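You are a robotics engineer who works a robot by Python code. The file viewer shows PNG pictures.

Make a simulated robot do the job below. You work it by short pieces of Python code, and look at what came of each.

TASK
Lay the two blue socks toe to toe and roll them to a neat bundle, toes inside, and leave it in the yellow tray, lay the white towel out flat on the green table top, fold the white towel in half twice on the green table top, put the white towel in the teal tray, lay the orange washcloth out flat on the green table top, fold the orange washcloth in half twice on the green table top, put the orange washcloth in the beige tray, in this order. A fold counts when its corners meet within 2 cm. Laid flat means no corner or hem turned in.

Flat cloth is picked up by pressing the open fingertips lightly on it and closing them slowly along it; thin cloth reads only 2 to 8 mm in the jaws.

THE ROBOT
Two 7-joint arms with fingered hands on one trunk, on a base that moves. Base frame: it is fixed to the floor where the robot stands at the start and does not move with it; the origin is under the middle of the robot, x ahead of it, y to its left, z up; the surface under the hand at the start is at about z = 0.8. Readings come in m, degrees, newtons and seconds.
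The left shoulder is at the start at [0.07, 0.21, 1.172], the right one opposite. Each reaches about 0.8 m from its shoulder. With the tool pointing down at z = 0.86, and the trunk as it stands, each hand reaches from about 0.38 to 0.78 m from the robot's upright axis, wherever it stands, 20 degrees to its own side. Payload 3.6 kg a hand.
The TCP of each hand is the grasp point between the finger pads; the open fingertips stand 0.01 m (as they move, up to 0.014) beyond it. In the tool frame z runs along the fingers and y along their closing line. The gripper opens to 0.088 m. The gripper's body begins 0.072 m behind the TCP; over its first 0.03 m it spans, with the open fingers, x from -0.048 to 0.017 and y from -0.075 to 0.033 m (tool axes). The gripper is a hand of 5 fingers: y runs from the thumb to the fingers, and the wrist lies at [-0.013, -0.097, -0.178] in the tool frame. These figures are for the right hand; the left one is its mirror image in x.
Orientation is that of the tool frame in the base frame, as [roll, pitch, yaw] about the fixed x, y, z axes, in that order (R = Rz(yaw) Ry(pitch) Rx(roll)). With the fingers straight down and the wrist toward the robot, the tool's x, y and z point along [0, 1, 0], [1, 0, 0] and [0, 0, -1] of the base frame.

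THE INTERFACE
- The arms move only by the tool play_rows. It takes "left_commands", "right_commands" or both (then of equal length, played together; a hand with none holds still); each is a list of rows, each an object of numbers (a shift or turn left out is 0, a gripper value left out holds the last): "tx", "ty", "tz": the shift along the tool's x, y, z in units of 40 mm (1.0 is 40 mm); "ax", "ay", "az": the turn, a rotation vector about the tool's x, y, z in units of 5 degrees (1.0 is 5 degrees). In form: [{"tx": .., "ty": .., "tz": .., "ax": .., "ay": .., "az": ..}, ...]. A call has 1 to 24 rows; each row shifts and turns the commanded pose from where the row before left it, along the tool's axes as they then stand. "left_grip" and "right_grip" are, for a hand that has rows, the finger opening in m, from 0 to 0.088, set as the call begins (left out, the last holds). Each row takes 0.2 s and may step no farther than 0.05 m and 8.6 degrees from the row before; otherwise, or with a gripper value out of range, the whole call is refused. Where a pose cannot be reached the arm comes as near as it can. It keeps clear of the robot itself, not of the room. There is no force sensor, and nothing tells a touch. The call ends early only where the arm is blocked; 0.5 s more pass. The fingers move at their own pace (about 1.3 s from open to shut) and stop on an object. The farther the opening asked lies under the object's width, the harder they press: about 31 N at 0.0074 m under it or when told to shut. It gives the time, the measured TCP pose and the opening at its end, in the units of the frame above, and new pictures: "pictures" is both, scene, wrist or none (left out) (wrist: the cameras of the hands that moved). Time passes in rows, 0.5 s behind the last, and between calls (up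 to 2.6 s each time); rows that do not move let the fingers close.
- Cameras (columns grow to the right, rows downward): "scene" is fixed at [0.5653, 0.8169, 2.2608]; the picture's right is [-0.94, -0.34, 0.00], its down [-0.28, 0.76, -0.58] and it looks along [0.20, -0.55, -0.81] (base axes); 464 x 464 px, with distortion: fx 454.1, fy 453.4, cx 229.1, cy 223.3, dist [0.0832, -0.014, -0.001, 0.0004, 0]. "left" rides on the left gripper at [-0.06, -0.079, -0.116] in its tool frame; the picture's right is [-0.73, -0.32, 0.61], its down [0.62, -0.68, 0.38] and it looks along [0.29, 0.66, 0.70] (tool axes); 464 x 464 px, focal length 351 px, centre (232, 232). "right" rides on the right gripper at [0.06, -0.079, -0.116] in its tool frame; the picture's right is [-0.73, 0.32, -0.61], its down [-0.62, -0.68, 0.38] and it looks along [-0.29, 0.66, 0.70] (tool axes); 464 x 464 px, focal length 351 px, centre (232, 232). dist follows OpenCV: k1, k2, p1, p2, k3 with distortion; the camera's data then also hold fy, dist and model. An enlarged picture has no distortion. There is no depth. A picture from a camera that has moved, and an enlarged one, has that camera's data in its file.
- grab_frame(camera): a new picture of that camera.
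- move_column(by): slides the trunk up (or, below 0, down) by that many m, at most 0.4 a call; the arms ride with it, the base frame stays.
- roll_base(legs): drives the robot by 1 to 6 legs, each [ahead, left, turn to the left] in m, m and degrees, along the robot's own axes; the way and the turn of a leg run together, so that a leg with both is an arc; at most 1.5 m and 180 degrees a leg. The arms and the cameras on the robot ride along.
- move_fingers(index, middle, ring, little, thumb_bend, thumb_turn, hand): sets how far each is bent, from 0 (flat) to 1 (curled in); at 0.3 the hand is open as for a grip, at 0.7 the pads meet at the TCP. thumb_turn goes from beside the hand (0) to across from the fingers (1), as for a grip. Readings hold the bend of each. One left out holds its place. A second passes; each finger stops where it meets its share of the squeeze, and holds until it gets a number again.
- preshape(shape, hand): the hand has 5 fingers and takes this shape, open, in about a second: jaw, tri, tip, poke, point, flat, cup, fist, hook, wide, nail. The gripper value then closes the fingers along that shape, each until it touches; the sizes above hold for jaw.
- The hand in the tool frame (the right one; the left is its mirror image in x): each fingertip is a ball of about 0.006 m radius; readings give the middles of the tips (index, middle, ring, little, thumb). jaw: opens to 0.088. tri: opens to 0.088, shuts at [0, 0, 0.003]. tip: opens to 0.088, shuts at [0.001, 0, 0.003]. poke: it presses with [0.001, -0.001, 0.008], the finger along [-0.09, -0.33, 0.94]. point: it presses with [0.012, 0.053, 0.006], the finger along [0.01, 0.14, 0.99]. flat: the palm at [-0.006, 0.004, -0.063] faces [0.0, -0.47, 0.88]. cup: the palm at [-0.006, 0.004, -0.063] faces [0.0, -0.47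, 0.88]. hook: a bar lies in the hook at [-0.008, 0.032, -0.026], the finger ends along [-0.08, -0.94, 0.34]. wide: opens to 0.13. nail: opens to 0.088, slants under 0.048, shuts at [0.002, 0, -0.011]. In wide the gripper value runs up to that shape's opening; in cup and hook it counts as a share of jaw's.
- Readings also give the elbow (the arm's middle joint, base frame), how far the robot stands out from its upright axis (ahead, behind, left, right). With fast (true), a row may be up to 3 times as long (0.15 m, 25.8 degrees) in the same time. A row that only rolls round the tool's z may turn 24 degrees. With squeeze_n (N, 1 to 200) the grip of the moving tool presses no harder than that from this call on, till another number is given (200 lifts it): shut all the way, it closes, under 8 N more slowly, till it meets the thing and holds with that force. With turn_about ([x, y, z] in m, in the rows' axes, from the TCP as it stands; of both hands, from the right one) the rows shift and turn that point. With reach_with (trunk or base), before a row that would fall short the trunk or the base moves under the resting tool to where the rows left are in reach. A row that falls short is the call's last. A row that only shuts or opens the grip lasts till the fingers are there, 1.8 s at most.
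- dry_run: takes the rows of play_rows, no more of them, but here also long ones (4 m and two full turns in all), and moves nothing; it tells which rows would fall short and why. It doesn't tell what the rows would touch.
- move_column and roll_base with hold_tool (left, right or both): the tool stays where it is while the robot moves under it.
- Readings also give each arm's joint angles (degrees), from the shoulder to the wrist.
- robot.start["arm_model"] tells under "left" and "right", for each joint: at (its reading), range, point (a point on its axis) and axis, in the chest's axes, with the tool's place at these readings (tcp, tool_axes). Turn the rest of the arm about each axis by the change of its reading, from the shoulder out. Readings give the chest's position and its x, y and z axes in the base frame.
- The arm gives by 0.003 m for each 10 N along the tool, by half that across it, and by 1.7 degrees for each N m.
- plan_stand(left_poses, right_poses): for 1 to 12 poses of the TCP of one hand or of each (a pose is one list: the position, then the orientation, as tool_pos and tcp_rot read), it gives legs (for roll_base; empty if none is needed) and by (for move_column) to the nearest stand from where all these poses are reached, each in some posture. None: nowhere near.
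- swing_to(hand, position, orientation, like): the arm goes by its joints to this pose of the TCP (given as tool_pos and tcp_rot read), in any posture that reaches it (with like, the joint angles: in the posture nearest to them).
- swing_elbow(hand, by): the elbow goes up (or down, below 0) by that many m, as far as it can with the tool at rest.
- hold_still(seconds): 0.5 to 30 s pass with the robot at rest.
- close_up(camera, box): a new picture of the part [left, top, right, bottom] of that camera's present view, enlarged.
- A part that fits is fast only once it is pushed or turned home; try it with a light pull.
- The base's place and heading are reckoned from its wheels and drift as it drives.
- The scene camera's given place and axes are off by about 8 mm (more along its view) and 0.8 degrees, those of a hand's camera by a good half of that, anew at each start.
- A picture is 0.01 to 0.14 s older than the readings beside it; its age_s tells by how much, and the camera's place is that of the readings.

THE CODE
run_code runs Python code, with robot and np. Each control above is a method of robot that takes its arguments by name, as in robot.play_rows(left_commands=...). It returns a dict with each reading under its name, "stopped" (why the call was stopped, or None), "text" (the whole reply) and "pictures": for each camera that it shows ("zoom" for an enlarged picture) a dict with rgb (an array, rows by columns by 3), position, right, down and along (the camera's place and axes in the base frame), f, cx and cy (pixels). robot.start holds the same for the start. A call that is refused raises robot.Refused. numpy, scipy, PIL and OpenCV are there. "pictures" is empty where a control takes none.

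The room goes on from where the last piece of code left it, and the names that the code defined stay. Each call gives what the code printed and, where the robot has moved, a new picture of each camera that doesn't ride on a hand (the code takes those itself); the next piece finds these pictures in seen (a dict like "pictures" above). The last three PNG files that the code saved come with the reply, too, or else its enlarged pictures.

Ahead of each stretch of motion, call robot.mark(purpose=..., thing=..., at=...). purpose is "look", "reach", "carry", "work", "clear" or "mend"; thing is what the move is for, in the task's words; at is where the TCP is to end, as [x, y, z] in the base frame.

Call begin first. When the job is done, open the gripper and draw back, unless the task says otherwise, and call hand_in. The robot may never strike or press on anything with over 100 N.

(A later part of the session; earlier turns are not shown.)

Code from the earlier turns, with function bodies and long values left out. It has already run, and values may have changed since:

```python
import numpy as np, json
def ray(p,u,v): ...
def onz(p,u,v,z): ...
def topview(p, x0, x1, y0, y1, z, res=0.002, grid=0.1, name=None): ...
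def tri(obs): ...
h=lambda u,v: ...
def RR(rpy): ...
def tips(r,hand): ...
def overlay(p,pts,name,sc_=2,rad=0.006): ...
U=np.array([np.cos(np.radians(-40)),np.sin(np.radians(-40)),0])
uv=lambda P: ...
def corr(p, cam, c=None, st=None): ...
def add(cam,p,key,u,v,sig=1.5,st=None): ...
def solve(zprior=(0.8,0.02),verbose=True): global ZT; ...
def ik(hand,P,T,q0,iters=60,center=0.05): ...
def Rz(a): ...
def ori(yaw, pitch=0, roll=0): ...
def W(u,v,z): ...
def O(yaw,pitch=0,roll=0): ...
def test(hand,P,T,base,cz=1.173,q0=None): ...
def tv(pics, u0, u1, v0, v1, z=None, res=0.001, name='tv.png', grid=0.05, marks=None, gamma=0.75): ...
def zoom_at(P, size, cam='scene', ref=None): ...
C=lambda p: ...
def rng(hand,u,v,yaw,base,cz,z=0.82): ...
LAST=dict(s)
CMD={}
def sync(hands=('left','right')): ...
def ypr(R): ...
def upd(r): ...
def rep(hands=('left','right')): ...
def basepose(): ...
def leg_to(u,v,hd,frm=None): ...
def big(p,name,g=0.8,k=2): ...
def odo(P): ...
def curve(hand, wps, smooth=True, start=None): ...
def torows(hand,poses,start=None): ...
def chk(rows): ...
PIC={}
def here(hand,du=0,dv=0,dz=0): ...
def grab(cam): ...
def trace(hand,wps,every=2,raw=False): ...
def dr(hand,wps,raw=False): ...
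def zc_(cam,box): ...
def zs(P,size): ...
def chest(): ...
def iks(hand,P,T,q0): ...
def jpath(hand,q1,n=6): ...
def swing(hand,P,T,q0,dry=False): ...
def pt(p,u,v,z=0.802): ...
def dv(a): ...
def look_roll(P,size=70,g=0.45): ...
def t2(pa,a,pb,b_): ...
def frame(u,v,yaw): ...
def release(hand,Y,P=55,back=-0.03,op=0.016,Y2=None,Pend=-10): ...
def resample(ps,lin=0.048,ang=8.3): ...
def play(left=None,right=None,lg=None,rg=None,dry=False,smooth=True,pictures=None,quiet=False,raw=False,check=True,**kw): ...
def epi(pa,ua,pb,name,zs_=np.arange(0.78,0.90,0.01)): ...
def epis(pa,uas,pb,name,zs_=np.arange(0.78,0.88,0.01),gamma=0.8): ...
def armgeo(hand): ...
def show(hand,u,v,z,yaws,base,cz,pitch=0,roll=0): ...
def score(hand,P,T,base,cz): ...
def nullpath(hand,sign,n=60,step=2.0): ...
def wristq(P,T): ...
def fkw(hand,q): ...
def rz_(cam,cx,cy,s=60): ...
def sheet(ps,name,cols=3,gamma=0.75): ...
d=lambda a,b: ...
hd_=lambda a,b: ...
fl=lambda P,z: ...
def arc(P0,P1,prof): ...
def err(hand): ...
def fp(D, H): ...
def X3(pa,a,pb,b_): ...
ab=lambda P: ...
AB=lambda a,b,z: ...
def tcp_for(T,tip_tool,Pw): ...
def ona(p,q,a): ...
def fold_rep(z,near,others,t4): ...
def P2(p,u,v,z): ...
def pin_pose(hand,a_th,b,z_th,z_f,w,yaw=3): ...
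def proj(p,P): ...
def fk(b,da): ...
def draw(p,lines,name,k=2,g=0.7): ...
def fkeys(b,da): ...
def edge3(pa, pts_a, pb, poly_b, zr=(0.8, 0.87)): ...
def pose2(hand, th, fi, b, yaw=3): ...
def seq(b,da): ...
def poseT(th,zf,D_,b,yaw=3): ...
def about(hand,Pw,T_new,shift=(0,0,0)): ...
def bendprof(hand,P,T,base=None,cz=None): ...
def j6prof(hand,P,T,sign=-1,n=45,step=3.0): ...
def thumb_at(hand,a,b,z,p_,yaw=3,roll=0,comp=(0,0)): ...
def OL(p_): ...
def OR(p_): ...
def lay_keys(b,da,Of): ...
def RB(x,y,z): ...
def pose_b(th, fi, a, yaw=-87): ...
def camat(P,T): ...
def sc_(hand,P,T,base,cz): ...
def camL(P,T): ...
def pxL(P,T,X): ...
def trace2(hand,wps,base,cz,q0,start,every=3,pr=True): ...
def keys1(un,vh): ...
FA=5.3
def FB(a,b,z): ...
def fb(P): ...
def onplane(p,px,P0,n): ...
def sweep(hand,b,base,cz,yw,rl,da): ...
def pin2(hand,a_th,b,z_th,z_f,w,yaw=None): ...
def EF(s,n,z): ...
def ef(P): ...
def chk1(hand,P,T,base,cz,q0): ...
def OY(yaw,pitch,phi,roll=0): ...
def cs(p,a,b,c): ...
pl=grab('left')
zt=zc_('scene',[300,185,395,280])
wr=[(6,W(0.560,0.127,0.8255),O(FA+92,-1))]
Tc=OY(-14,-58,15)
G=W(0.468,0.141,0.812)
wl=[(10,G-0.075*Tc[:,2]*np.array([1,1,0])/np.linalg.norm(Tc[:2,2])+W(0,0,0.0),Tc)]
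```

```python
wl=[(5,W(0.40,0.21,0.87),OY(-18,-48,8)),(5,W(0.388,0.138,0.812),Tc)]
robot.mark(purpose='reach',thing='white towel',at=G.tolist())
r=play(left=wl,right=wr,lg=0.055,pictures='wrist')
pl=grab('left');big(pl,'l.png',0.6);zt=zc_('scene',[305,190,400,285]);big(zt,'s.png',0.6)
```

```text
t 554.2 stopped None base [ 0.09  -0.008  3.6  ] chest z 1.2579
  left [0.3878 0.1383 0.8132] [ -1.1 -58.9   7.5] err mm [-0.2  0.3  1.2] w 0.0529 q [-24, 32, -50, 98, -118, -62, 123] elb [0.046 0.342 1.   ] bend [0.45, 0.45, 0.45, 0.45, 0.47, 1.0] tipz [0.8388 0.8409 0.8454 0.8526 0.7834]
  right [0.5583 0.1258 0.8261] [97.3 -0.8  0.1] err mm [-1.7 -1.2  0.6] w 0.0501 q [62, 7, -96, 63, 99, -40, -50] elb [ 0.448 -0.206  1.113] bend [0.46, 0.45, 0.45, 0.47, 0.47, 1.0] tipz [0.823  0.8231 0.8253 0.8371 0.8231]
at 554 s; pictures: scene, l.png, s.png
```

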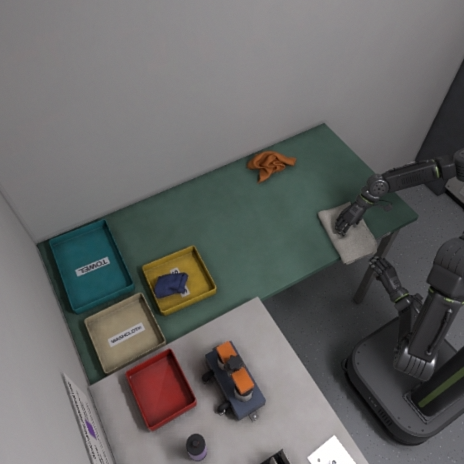

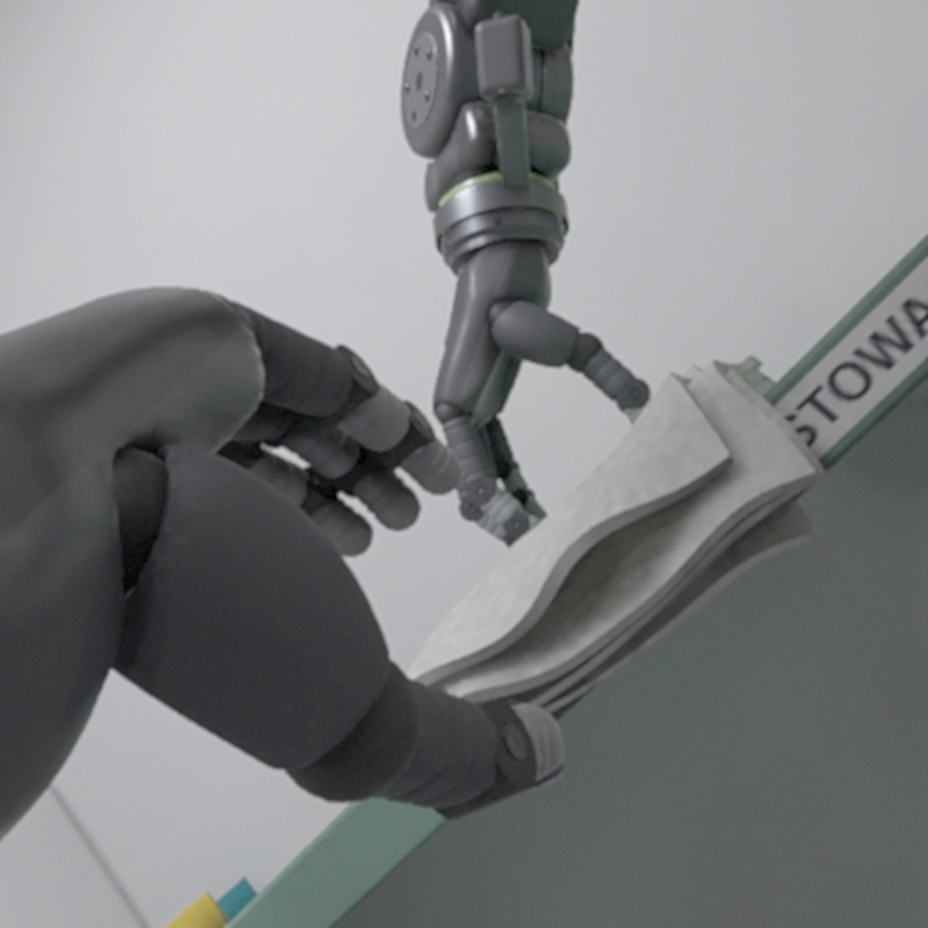

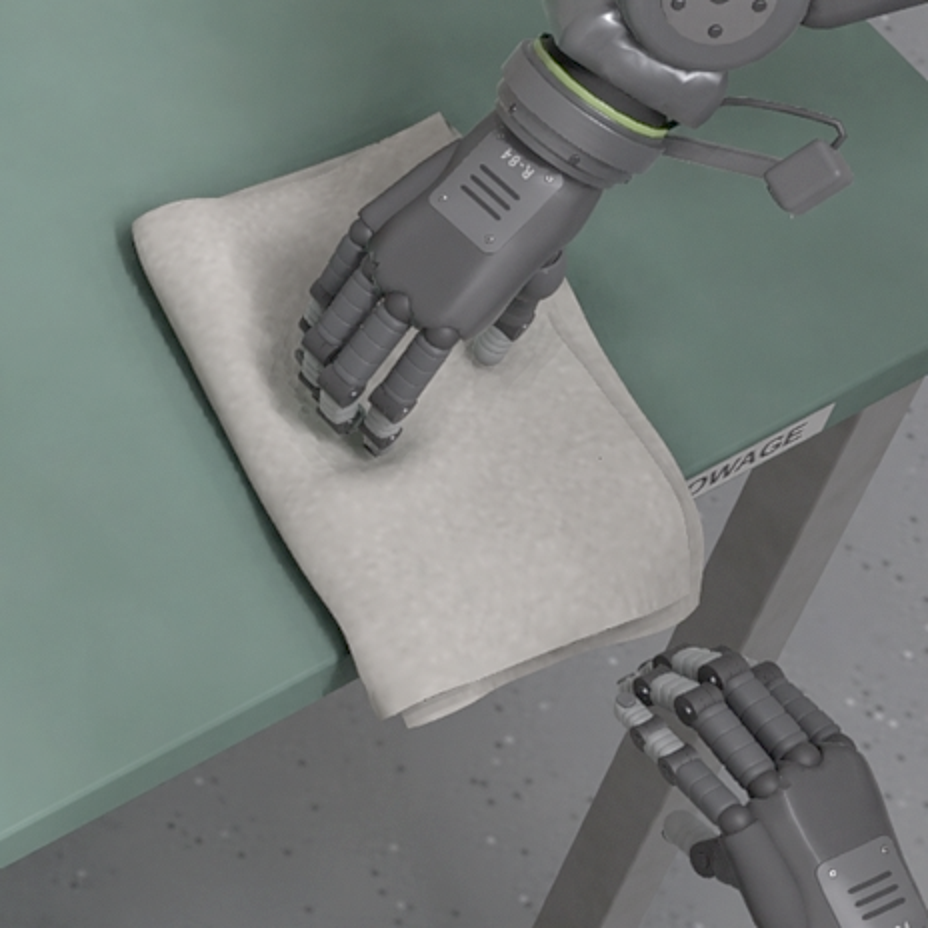

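```python
X,e=X3(pl,h(729,459),zt,h(688,594));print('F0',uv(X),e)
X,e=X3(pl,h(819,474),zt,h(698,603));print('F1',uv(X),e)
for x,e in edge3(pl,[(680,492),(620,517),(570,560),(530,615),(480,650),(430,678)],zt,[(688,594),(640,617),(590,637),(540,655),(490,676),(440,697),(385,718)],zr=(0.77,0.84)): print('top hem',uv(x),round(e,2))
for x,e in edge3(pl,[(760,497),(700,543),(640,605),(580,658),(520,690)],zt,[(698,603),(670,627),(620,641),(560,663),(500,688),(450,715),(410,727)],zr=(0.77,0.84)): print('inner hem',uv(x),round(e,2))
for u0 in (0.45,0.46,0.47):
    print(u0,[uv(onplane(pl,p,W(u0,0,0),U)).tolist() for p in [(810,533),(760,557),(700,608),(640,655),(570,708)]])
print('table edge top',[uv(onplane(pl,p,W(0.488,0,0),U)).tolist() for p in [(920,243),(770,390),(350,805)]],'bottom',uv(onplane(pl,(440,820),W(0.488,0,0),U)))
print([uv(t).tolist() for t in tips(LAST,'left')],uv(pl['position']))
print('loop side',uv(P2(zt,133,235,0.815)),uv(P2(zt,335,625,0.815)))
```

```text
F0 [0.452 0.081 0.793] 0.0005
F1 [0.454 0.069 0.775] 0.0006
top hem [0.406 0.093 0.796] 56.72
top hem [0.45  0.112 0.803] 0.91
top hem [0.451 0.131 0.804] 0.36
top hem [0.452 0.152 0.801] 3.35
top hem [0.455 0.172 0.804] 0.21
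top hem [0.455 0.191 0.809] 0.02
inner hem [0.45  0.083 0.781] 0.9
inner hem [0.449 0.102 0.783] 0.01
inner hem [0.455 0.127 0.782] 1.44
inner hem [0.458 0.151 0.782] 1.24
inner hem [0.454 0.171 0.788] 2.86
0.45 [[0.45, 0.081, 0.767], [0.45, 0.094, 0.77], [0.45, 0.115, 0.771], [0.45, 0.136, 0.773], [0.45, 0.161, 0.775]]
0.46 [[0.46, 0.081, 0.765], [0.46, 0.095, 0.769], [0.46, 0.116, 0.77], [0.46, 0.138, 0.771], [0.46, 0.165, 0.774]]
0.47 [[0.47, 0.081, 0.764], [0.47, 0.095, 0.768], [0.47, 0.118, 0.769], [0.47, 0.141, 0.77], [0.47, 0.169, 0.773]]
table edge top [[0.488, 0.0, 0.799], [0.488, 0.057, 0.799], [0.488, 0.27, 0.799]] bottom [0.488 0.244 0.773]
[[0.407, 0.129, 0.839], [0.407, 0.145, 0.841], [0.406, 0.157, 0.845], [0.397, 0.169, 0.853], [0.372, 0.143, 0.783]] [0.252 0.082 0.796]
loop side [0.686 0.18  0.815] [0.498 0.22  0.815]
at 554 s; pictures: none, as the robot has not moved
```

```python
def th(u,z,p,w=0.072,v=0.140):
    T=OY(-13,p,15);return tcp_for(T,[0,-(w/2+0.0062),0.002],W(u,v,z)),T
wl=[(3,*th(0.40,0.758,-70)),(4,*th(0.481,0.757,-72))]
wl2=[(2,*th(0.475,0.770,-70)),(2,*th(0.470,0.784,-66)),(2,*th(0.468,0.793,-62))]
trace('left',wl+wl2,every=2)
if play(left=wl+wl2,dry=True):
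    r=play(left=wl,lg=0.072,pictures='wrist')
    print([uv(t).tolist() for t in tips(LAST,'left')])
    big(PIC['left'],'l.png',0.55);zt=zc_('scene',[320,220,385,285]);big(zt,'s.png',0.6)
```

```text
2 [ -18.   27.  -52.   85. -125.  -71.  132.] 0.0 0.0 elb [0.071 0.321 0.982] wr [0.2   0.15  0.783]
4 [ -14.   23.  -51.   78. -128.  -73.  137.] 0.0 0.0 elb [0.093 0.304 0.971] wr [0.231 0.148 0.765]
6 [  -6.   22.  -53.   72. -125.  -71.  139.] 0.0 0.0 elb [0.132 0.297 0.963] wr [0.282 0.148 0.761]
8 [  -5.   22.  -54.   74. -123.  -70.  137.] 0.0 0.0 elb [0.136 0.301 0.964] wr [0.29  0.148 0.768]
10 [  -7.   26.  -53.   83. -118.  -66.  131.] 0.0 0.0 elb [0.125 0.317 0.971] wr [0.285 0.148 0.793]
12 [  -9.   28.  -53.   90. -113.  -61.  124.] 0.0 0.0 elb [0.118 0.33  0.977] wr [0.283 0.148 0.817]
13 rows: every row is in reach
t 556.2 stopped None base [ 0.09  -0.008  3.6  ] chest z 1.258
  left [0.4913 0.1355 0.7978] [  1.3 -72.6   4.8] err mm [-0.5 -1.4  0.1] w 0.0716 q [-6, 20, -50, 71, -128, -70, 140] elb [0.132 0.286 0.964] bend [0.37, 0.38, 0.37, 0.4, 0.38, 0.99] tipz [0.8366 0.8374 0.8391 0.8422 0.7562]
[[0.507, 0.127, 0.837], [0.506, 0.143, 0.837], [0.503, 0.155, 0.839], [0.491, 0.167, 0.842], [0.48, 0.139, 0.756]]
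at 556 s; pictures: scene, l.png, s.png
```

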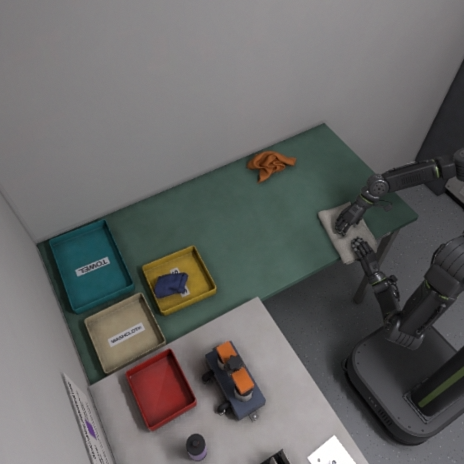

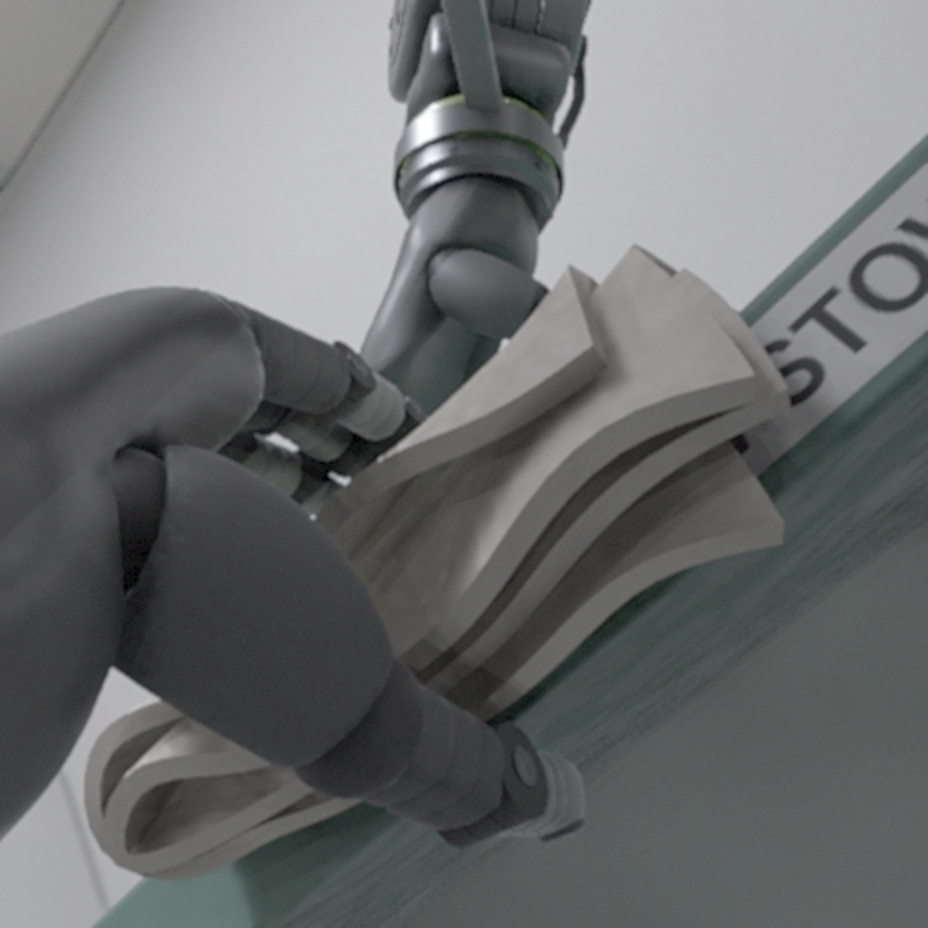

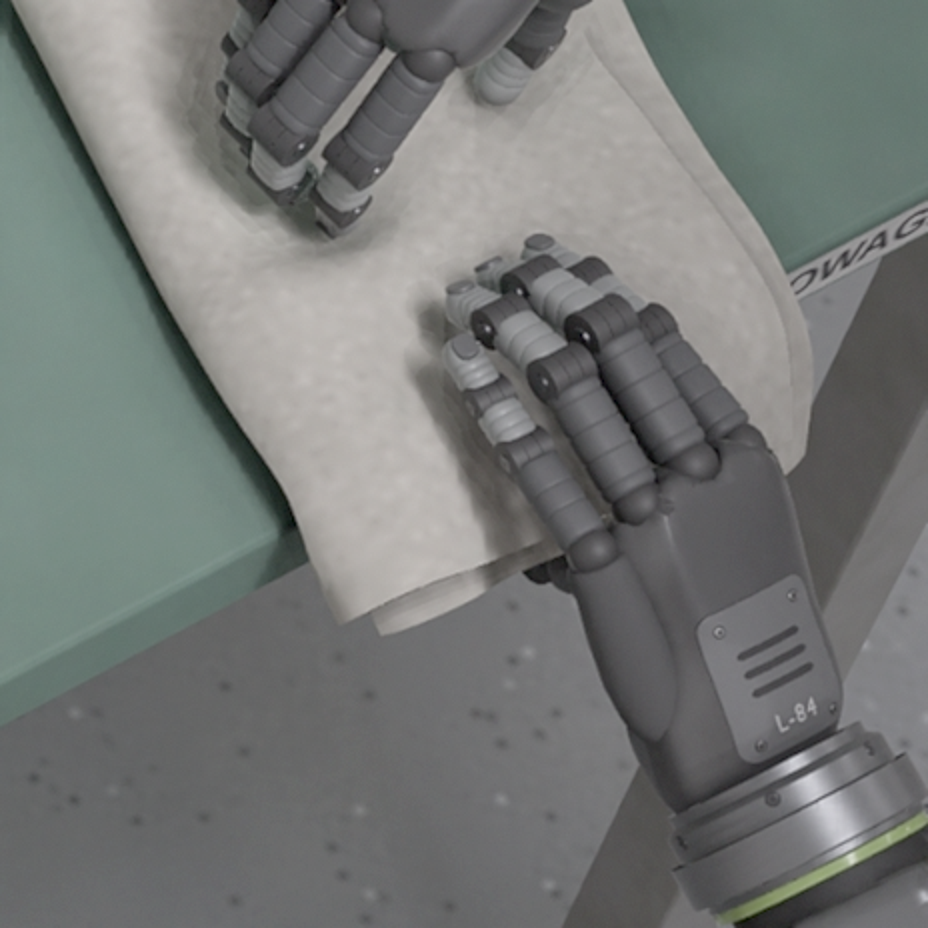

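```python
r=play(left=wl2,pictures='wrist')
print([uv(t).tolist() for t in tips(LAST,'left')])
big(PIC['left'],'l.png',0.55);zt=zc_('scene',[320,220,385,285]);big(zt,'s.png',0.6)
```

```text
t 557.9 stopped None base [ 0.09  -0.008  3.6  ] chest z 1.2575
  left [0.4838 0.1347 0.8306] [  0.4 -63.    7. ] err mm [-1.7 -0.7 -0.6] w 0.0716 q [-15, 25, -43, 93, -118, -53, 124] elb [0.09  0.314 0.975] bend [0.37, 0.38, 0.37, 0.4, 0.38, 0.99] tipz [0.866  0.8674 0.8702 0.8756 0.7915]
[[0.506, 0.125, 0.866], [0.505, 0.14, 0.867], [0.502, 0.153, 0.87], [0.491, 0.165, 0.876], [0.466, 0.14, 0.792]]
at 558 s; pictures: scene, l.png, s.png
```

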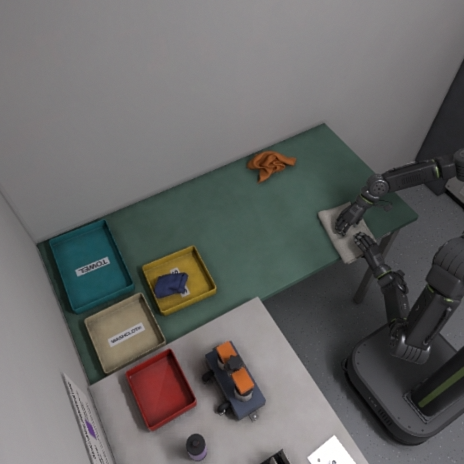

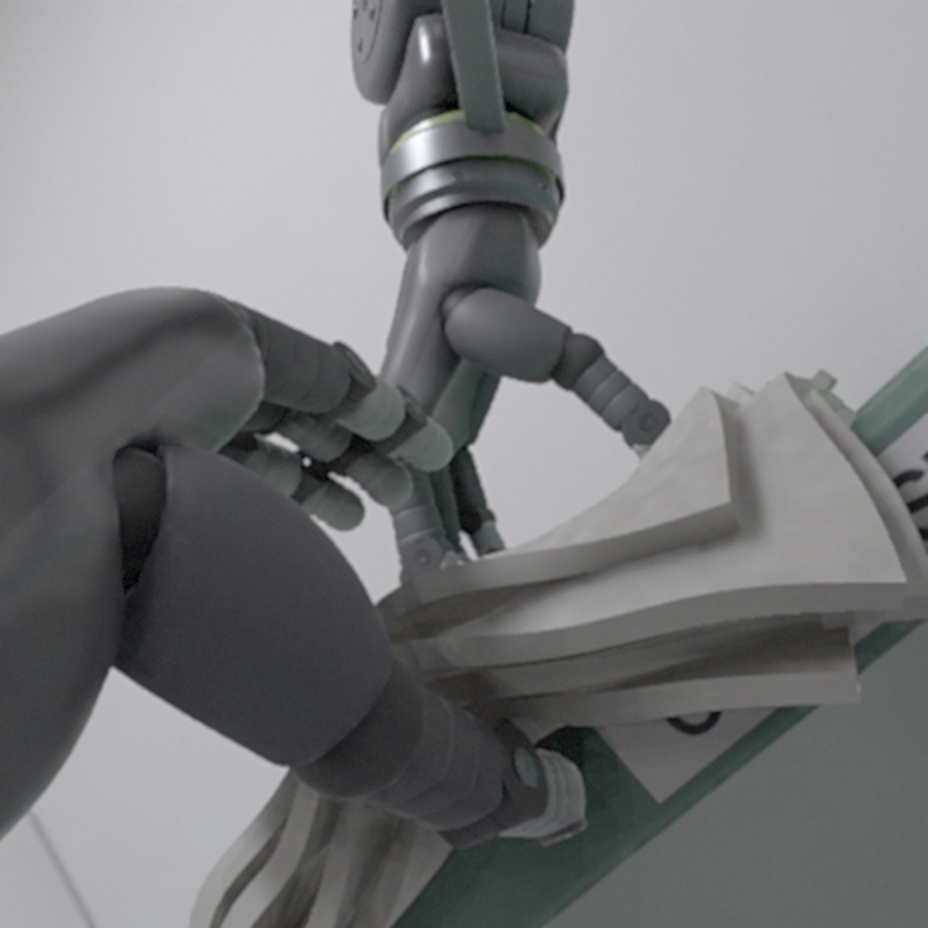

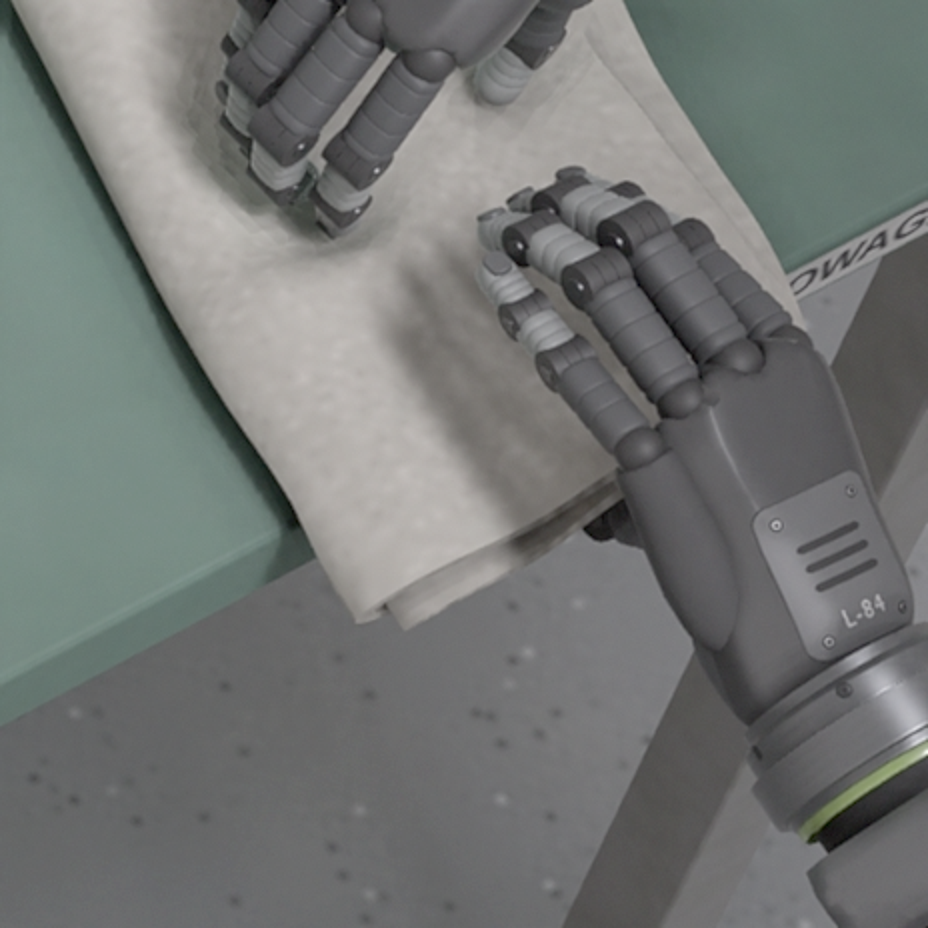

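```python
P_,T_=CMD['left']
r=play(left=[(4,P_+W(-0.005,0.001,-0.001),T_),(2,P_+W(-0.005,0.001,-0.001),T_)],lg=0,squeeze_n=16,pictures='wrist')
print([uv(t).tolist() for t in tips(LAST,'left')],LAST['left_fingertips'])
big(PIC['left'],'l.png',0.55);zt=zc_('scene',[320,220,385,285]);big(zt,'s.png',0.6)
```

```text
t 559.8 stopped None base [ 0.09  -0.008  3.6  ] chest z 1.2575
  left [0.48   0.1355 0.8301] [  0.4 -63.    7. ] err mm [-0.5 -0.9 -0.1] w 0.0246 q [-16, 25, -43, 94, -119, -53, 124] elb [0.083 0.314 0.976] bend [0.61, 0.61, 0.59, 0.45, 0.57, 1.0] tipz [0.8428 0.8428 0.8486 0.871  0.8096]
[[0.49, 0.129, 0.843], [0.49, 0.143, 0.843], [0.488, 0.156, 0.849], [0.485, 0.167, 0.871], [0.474, 0.139, 0.81]] [[-0.0048, 0.0163, 0.0024], [0.009, 0.0152, 0.004], [0.0229, 0.0177, -0.0002], [0.0362, 0.0353, -0.0118], [0.0007, -0.0213, 0.0038]]
at 560 s; pictures: scene, l.png, s.png
```

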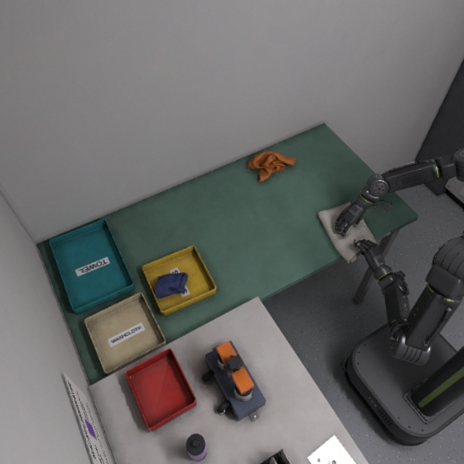

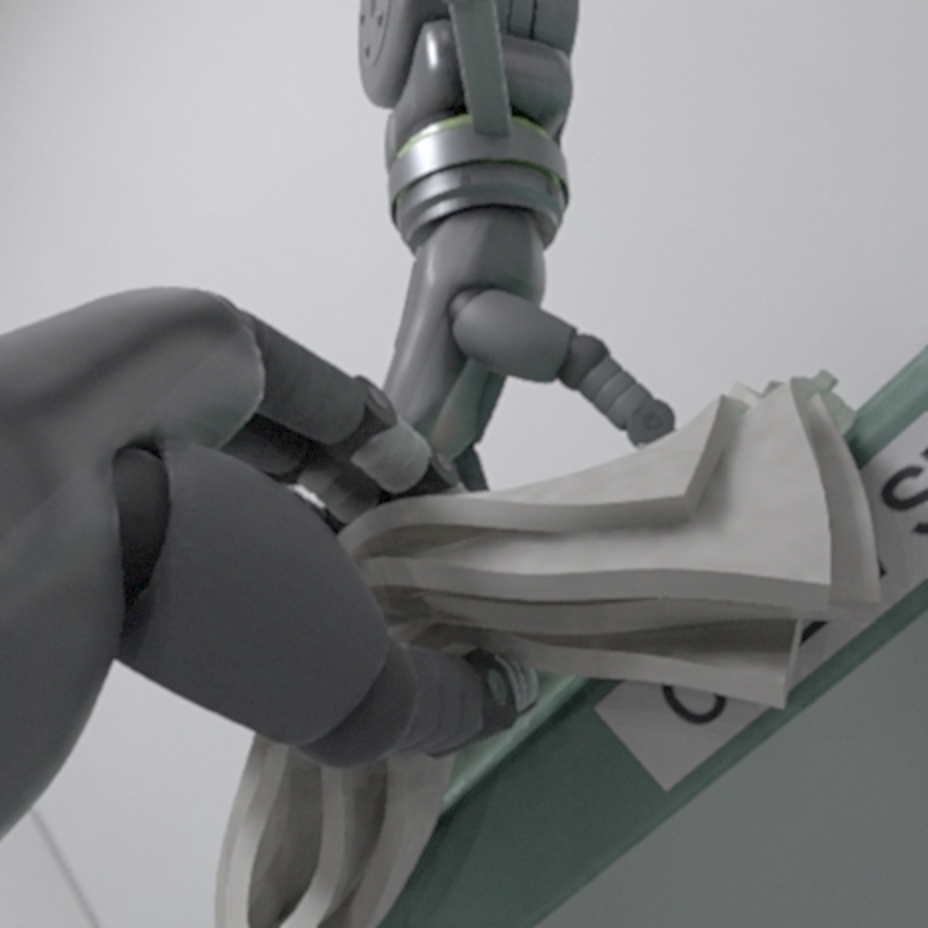

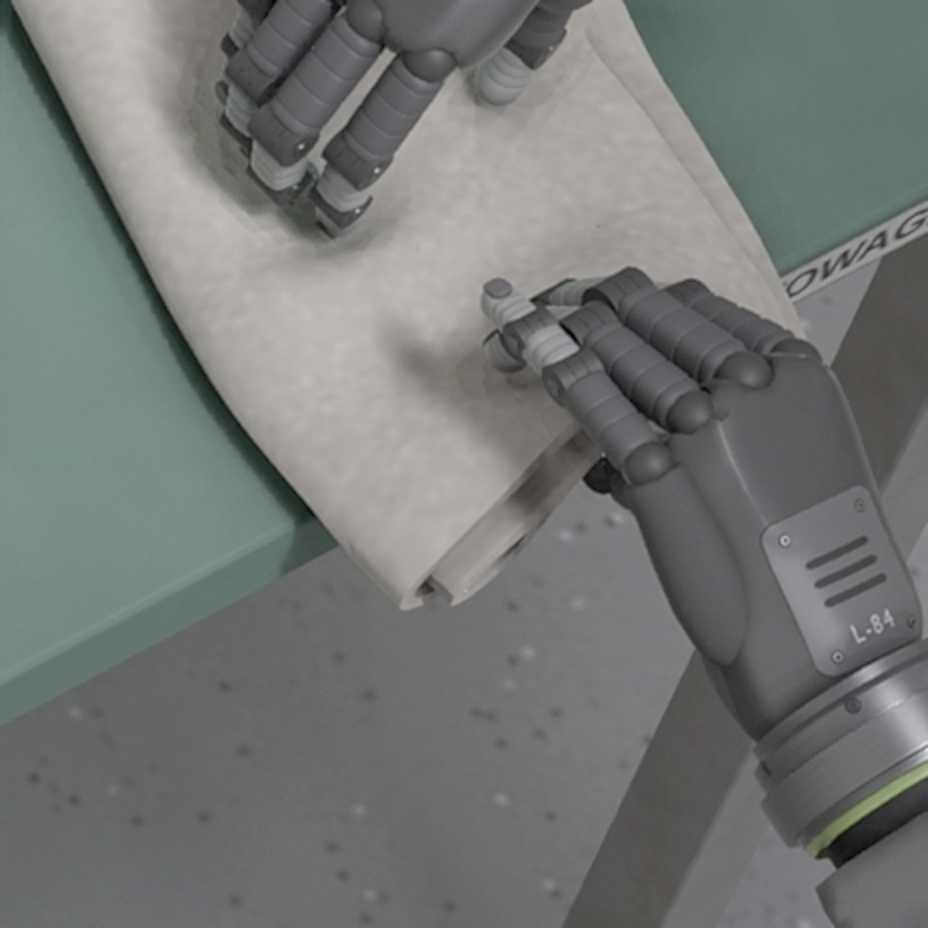

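```python
wr=[(3,here('right',0,-0.003,0.04),CMD['right'][1]),(8,W(0.55,-0.13,1.06),O(45,-20,0))]
P_,T_=CMD['left']
wl=[(6,P_,T_),(4,W(0.51,0.131,0.875),OY(-13,-50,15)),(4,W(0.555,0.125,0.945),OY(-12,-36,14))]
wl2=[(4,W(0.60,0.125,1.02),OY(-10,-27,13)),(4,W(0.62,0.15,1.075),OY(-8,-24,12))]
trace('left',wl+wl2,every=4);trace('right',wr,every=4)
robot.mark(purpose='carry',thing='white towel',at=W(0.84,1.02,0.85).tolist())
r=play(left=wl,right=wr,lg=0,squeeze_n=18,pictures='wrist')
print(LAST['left_fingertips'])
big(PIC['left'],'l.png',0.55);zt=zc_('scene',[300,180,390,270]);big(zt,'s.png',0.6);big(PIC['right'],'r.png',0.55)
```

```text
4 [ -10.   29.  -52.   93. -111.  -59.  121.] 0.0 0.0 elb [0.111 0.334 0.979] wr [0.278 0.148 0.827]
8 [ -11.   31.  -49.  102. -100.  -52.  109.] 0.0 0.0 elb [0.107 0.342 0.983] wr [0.289 0.146 0.863]
12 [ -9.  28. -40. 120. -58. -45.  64.] 0.0 0.0 elb [0.122 0.334 0.978] wr [0.338 0.137 0.97 ]
16 [  5.  20. -34. 128. -22. -64.  29.] 0.0 0.0 elb [0.196 0.302 0.968] wr [0.403 0.13  1.083]
20 [ 13.  -2. -18. 127. -15. -78.  -0.] 0.0 0.0 elb [0.244 0.191 0.964] wr [0.447 0.132 1.167]
4 [ 63.  15. -89.  79.  84. -43. -31.] 0.0 0.0 elb [ 0.448 -0.247  1.119] wr [0.571 0.011 1.055]
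8 [ 58.  42. -78. 115.  52. -42.  14.] 0.0 0.0 elb [ 0.399 -0.385  1.135] wr [ 0.504 -0.112  1.124]
t 564.7 stopped None base [ 0.09  -0.008  3.6  ] chest z 1.2567
  left [0.5546 0.1231 0.9452] [ -3.6 -37.3  11.2] err mm [-0.4 -1.9  0.2] w 0.0 q [-6, 22, -33, 126, -35, -50, 38] elb [0.14  0.305 0.964] bend [0.7, 0.71, 0.72, 0.45, 0.64, 1.0] tipz [0.9424 0.9453 0.9497 0.9803 0.9337]
  right [ 0.5486 -0.1305  1.0589] [ 45.1 -20.    0.1] err mm [-1.4 -0.5 -1.1] w 0.0512 q [70, 74, -83, 135, 48, -34, 36] elb [ 0.297 -0.494  1.224] bend [0.46, 0.45, 0.45, 0.47, 0.46, 1.0] tipz [1.0665 1.0679 1.0691 1.0801 1.0455]
[[-0.0052, 0.0035, 0.0049], [0.0117, 0.0017, 0.0041], [0.0227, -0.0003, -0.0004], [0.036, 0.034, -0.0101], [0.0004, -0.0152, 0.0033]]
at 565 s; pictures: scene, l.png, s.png, r.png
```

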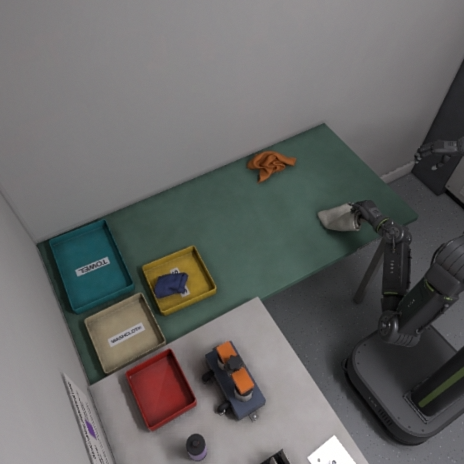

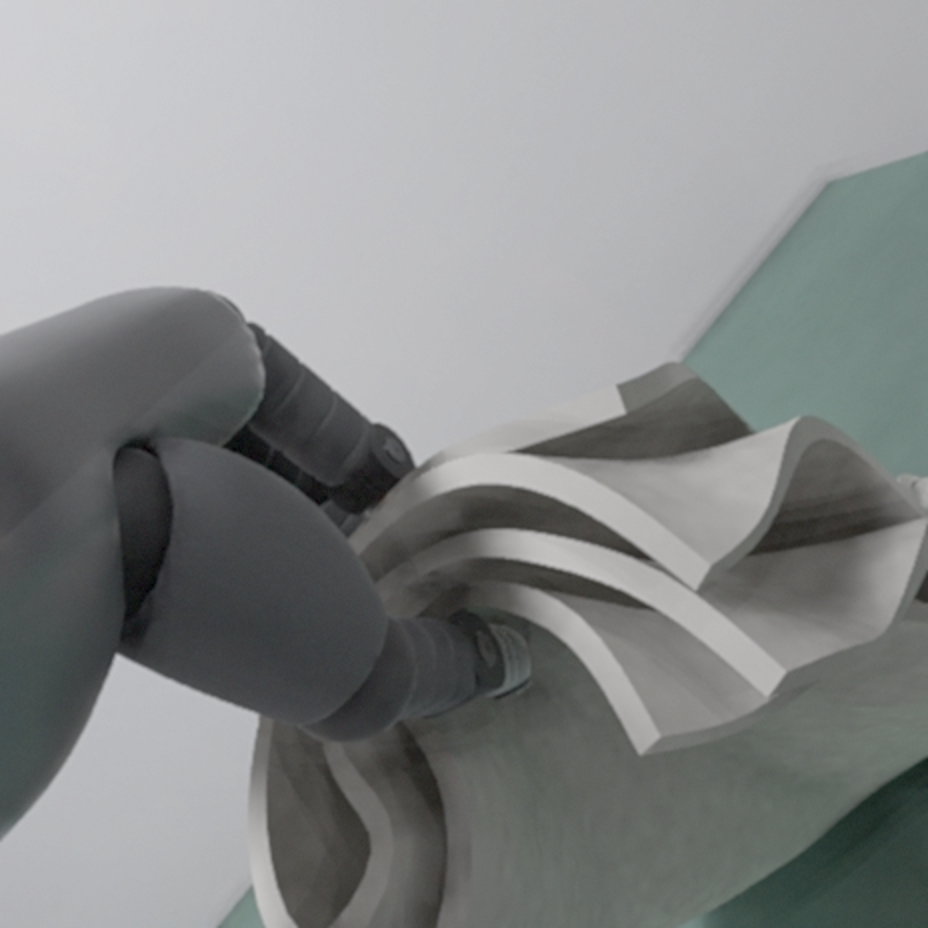

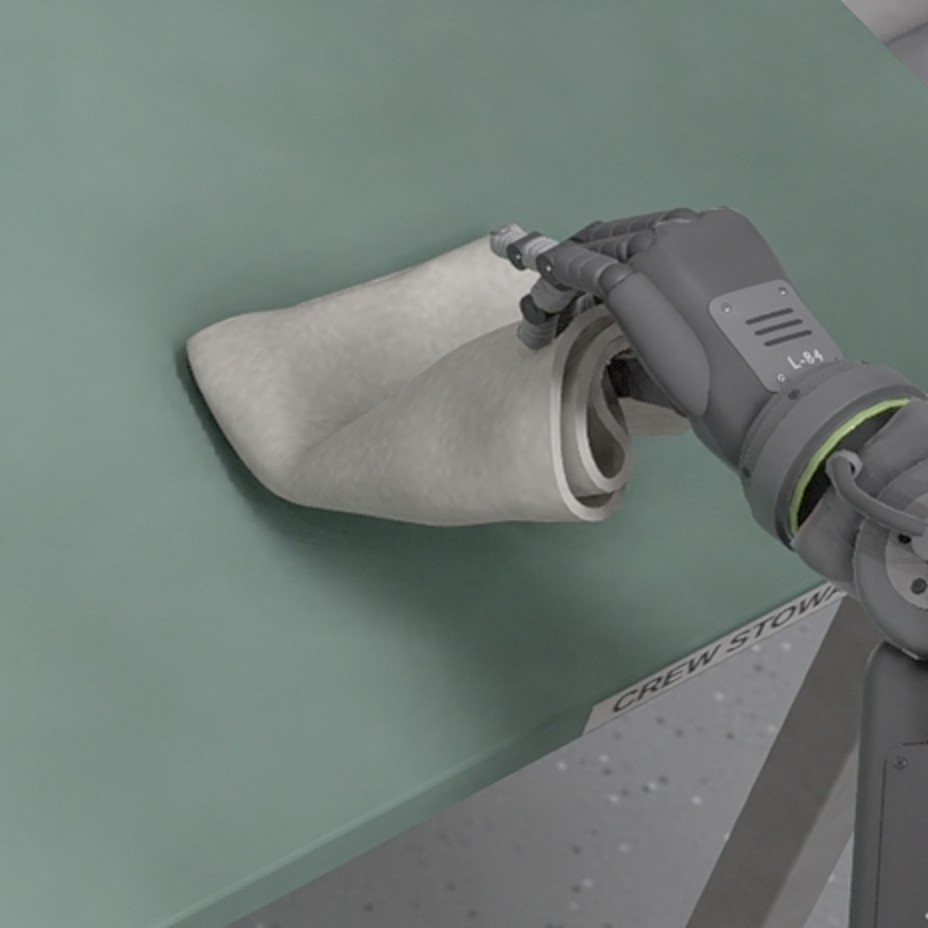

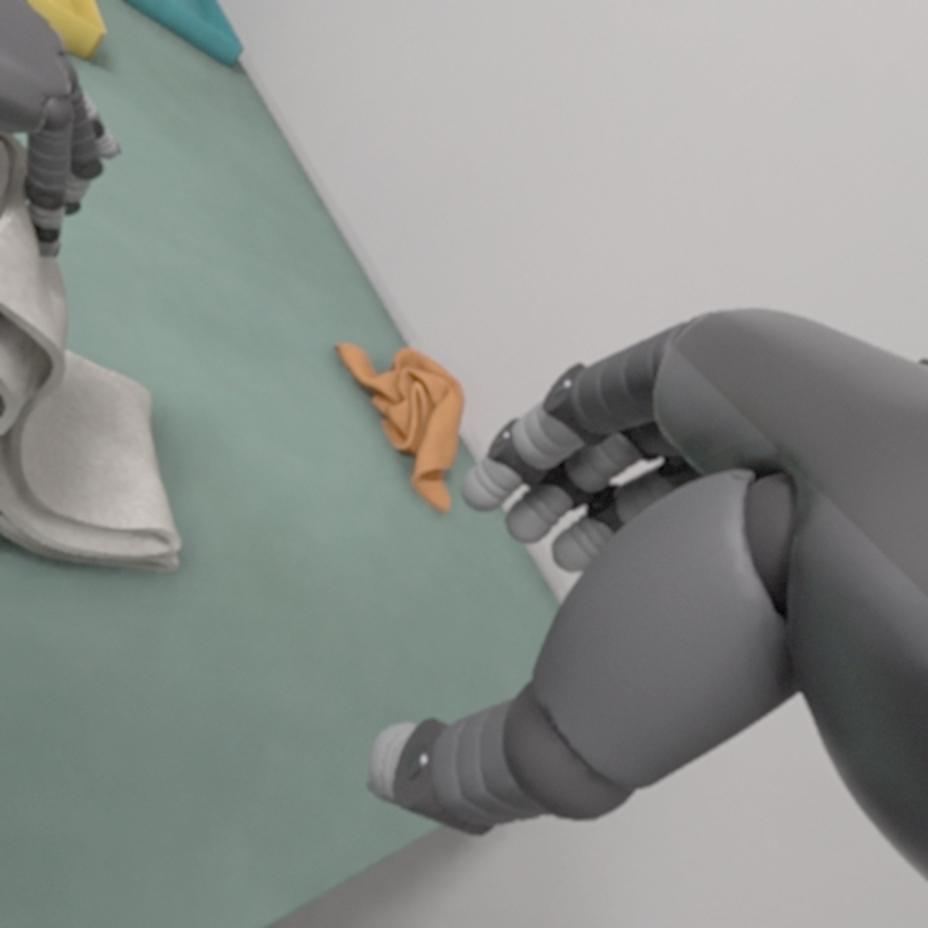

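```python
wl2=[(4,W(0.60,0.125,1.015),OY(-10,-30,13)),(3,W(0.62,0.14,1.065),OY(-8,-28,12)),(7,W(0.60,0.27,1.10),OY(-6,-28,12))]
trace('left',wl2,every=2)
r=play(left=wl2,pictures='wrist')
big(PIC['left'],'l.png',0.55);zt=zc_('scene',[270,150,390,270]);big(zt,'s.png',0.6);big(grab('right'),'r.png',0.55)
```

```text
2 [  2.  18. -31. 127. -23. -60.  27.] 0.0 0.0 elb [0.182 0.288 0.962] wr [0.401 0.13  1.075]
4 [  8.  11. -26. 127. -17. -68.  16.] 0.0 0.0 elb [0.214 0.252 0.96 ] wr [0.426 0.128 1.119]
6 [ 13.   2. -20. 127. -14. -75.   5.] 0.0 0.0 elb [0.243 0.211 0.963] wr [0.445 0.133 1.16 ]
8 [ 15.  -3. -14. 128. -12. -78.  -3.] 0.0 0.0 elb [0.256 0.188 0.968] wr [0.45  0.147 1.183]
10 [ 16.  -2.  -9. 130.  -8. -81.  -6.] 0.0 0.0 elb [0.264 0.193 0.971] wr [0.448 0.174 1.197]
12 [ 19. -23.  11. 132.  -8. -81. -34.] 0.0 0.0 elb [0.275 0.096 0.997] wr [0.443 0.213 1.207]
14 [ 21. -23.  21. 134.  -1. -81. -42.] 0.005 2.6 elb [0.283 0.101 0.999] wr [0.428 0.256 1.2  ]
Traceback (most recent call last):
  File "code353", line 3, in <module>
    r=play(left=wl2,pictures='wrist')
  File "code76", line 28, in play
    if 'every row' not in t: raise RuntimeError('not played: '+t)
                             ^^^^^^^^^^^^^^^^^^^^^^^^^^^^^^^^^^^^
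RuntimeError: not played: left hand would fall short: row 11, 12, 13, 14 (row 11: the arm would meet the robot's body; short by 0.004 m and 0.0 degrees; another posture of the arm reaches the last pose; with reach_with the robot looks for a place from which the rows are in reach)
at 565 s; pictures: scene
```

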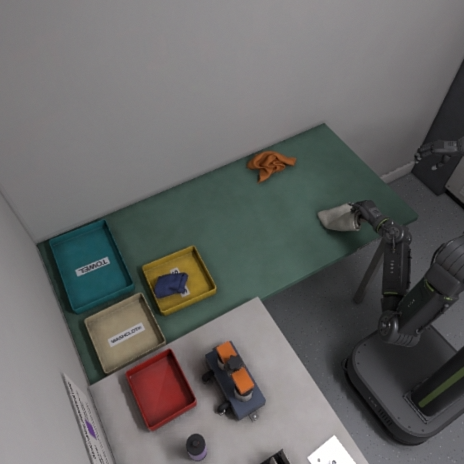

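```python
r=upd(robot.swing_elbow(hand='left',by=0.12));rep(('left',))
wl2=[(4,W(0.60,0.125,1.015),OY(-10,-30,13)),(3,W(0.62,0.14,1.065),OY(-8,-28,12)),(7,W(0.62,0.30,1.10),OY(-6,-28,12))]
trace('left',wl2,every=2)
r=play(left=wl2,pictures='wrist')
big(PIC['left'],'l.png',0.55);zt=zc_('scene',[260,140,380,260]);big(zt,'s.png',0.6);big(grab('right'),'r.png',0.55)
```

```text
t 566.4 stopped None base [ 0.09  -0.008  3.6  ] chest z 1.256
  left [0.5549 0.1243 0.9462] [ -3.5 -37.2  11.4] err mm [-0.1 -0.7  1.2] w 0.0 q [42, 45, -88, 126, -32, -78, 81] elb [0.295 0.412 1.081] bend [0.7, 0.71, 0.72, 0.45, 0.64, 1.0] tipz [0.9434 0.9463 0.9508 0.9814 0.9347]
2 [ 29.  41. -63. 127. -22. -74.  61.] 0.0 0.0 elb [0.274 0.392 1.045] wr [0.401 0.13  1.075]
4 [ 25.  32. -48. 128. -13. -76.  44.] 0.0 0.0 elb [0.274 0.356 1.017] wr [0.426 0.128 1.119]
6 [ 23.  22. -34. 127.  -9. -79.  28.] 0.0 0.0 elb [0.279 0.31  0.996] wr [0.445 0.133 1.16 ]
8 [ 17.   5. -19. 128. -10. -80.   6.] 0.0 0.0 elb [0.266 0.231 0.971] wr [0.45  0.148 1.183]
10 [ 17.  -1.  -8. 130.  -7. -81.  -6.] 0.0 0.0 elb [0.266 0.201 0.97 ] wr [0.45  0.181 1.197]
12 [ 21. -23.  14. 130.  -6. -81. -37.] 0.0 0.2 elb [0.287 0.099 1.   ] wr [0.45  0.23  1.206]
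14 [ 17.  21.   4. 128.  16. -79.  -1.] 0.0 0.0 elb [0.257 0.323 0.992] wr [0.45  0.293 1.21 ]
Traceback (most recent call last):
  File "code354", line 4, in <module>
    r=play(left=wl2,pictures='wrist')
  File "code76", line 28, in play
    if 'every row' not in t: raise RuntimeError('not played: '+t)
                             ^^^^^^^^^^^^^^^^^^^^^^^^^^^^^^^^^^^^
RuntimeError: not played: left hand would fall short: row 12, 13, 14 (row 12: the arm would meet the robot's body; short by 0.028 m and 0.0 degrees; another posture of the arm reaches the last pose; with reach_with the robot looks for a place from which the rows are in reach)
at 566 s; pictures: scene
```

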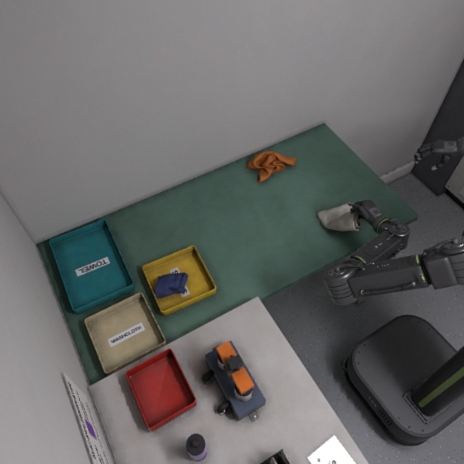

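```python
for yw,pp in [(-22,-42),(-30,-45),(-15,-48)]:
    wl2=[(4,W(0.595,0.135,1.01),OY((yw-12)/2,-40,12)),(3,W(0.62,0.17,1.065),OY(yw,pp,12)),(7,W(0.62,0.36,1.10),OY(yw+10,pp,12))]
    print(yw,pp);trace('left',wl2,every=3);print(dr('left',wl2))
```

```text
-22 -42
3 [ 30.  46. -65. 128. -26. -63.  67.] 0.0 0.0 elb [0.265 0.416 1.063] wr [0.399 0.156 1.069]
6 [ 35.  52. -56. 129. -13. -54.  62.] 0.0 0.0 elb [0.267 0.44  1.095] wr [0.429 0.198 1.119]
9 [ 35.  62. -52. 130.  -6. -48.  64.] 0.0 0.0 elb [0.245 0.471 1.133] wr [0.432 0.247 1.147]
12 [ 32.  75. -46. 128.  -4. -40.  72.] 0.0 0.0 elb [0.204 0.499 1.182] wr [0.43  0.315 1.163]
every row is in reach
-30 -45
3 [ 33.  49. -68. 128. -25. -60.  70.] 0.0 0.0 elb [0.269 0.427 1.078] wr [0.401 0.166 1.069]
6 [ 39.  58. -62. 127. -15. -43.  69.] 0.0 0.0 elb [0.263 0.458 1.12 ] wr [0.434 0.22  1.113]
9 [ 39.  68. -57. 127. -13. -34.  74.] 0.0 0.0 elb [0.234 0.485 1.157] wr [0.437 0.274 1.137]
12 [ 34.  79. -51. 125. -16. -26.  84.] 0.0 0.0 elb [0.193 0.505 1.2  ] wr [0.432 0.342 1.153]
every row is in reach
-15 -48
3 [ 27.  44. -61. 128. -27. -66.  65.] 0.0 0.0 elb [0.259 0.404 1.048] wr [0.398 0.148 1.069]
6 [ 25.  45. -49. 129. -22. -57.  60.] 0.0 0.0 elb [0.254 0.414 1.055] wr [0.422 0.18  1.106]
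9 [ 22.  53. -41. 131. -19. -54.  63.] 0.0 0.0 elb [0.234 0.443 1.078] wr [0.423 0.225 1.127]
12 [ 16.  65. -31. 130. -15. -48.  70.] 0.0 0.0 elb [0.199 0.48  1.126] wr [0.422 0.292 1.143]
every row is in reach
at 566 s; pictures: scene
```

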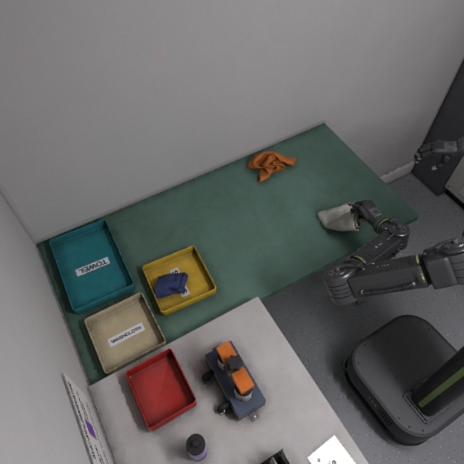

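```python
wl2=[(4,W(0.595,0.13,1.01),OY(-16,-40,12)),(3,W(0.62,0.155,1.065),OY(-20,-42,12)),(8,W(0.62,0.34,1.10),OY(-12,-42,12))]
r=play(left=wl2,pictures='wrist')
big(PIC['left'],'l.png',0.55);zt=zc_('scene',[250,140,370,260]);big(zt,'s.png',0.6);big(grab('right'),'r.png',0.55)
```

```text
t 570.7 stopped None base [ 0.09  -0.008  3.6  ] chest z 1.2578
  left [0.6199 0.3389 1.0993] [ -3.6 -42.5   8.9] err mm [-0.1 -1.1 -0.7] w 0.0 q [52, 84, -68, 125, -10, -36, 85] elb [0.189 0.509 1.23 ] bend [0.69, 0.71, 0.71, 0.45, 0.64, 1.0] tipz [1.0973 1.0993 1.1029 1.1349 1.0868]
at 572 s; pictures: scene, l.png, s.png, r.png
```

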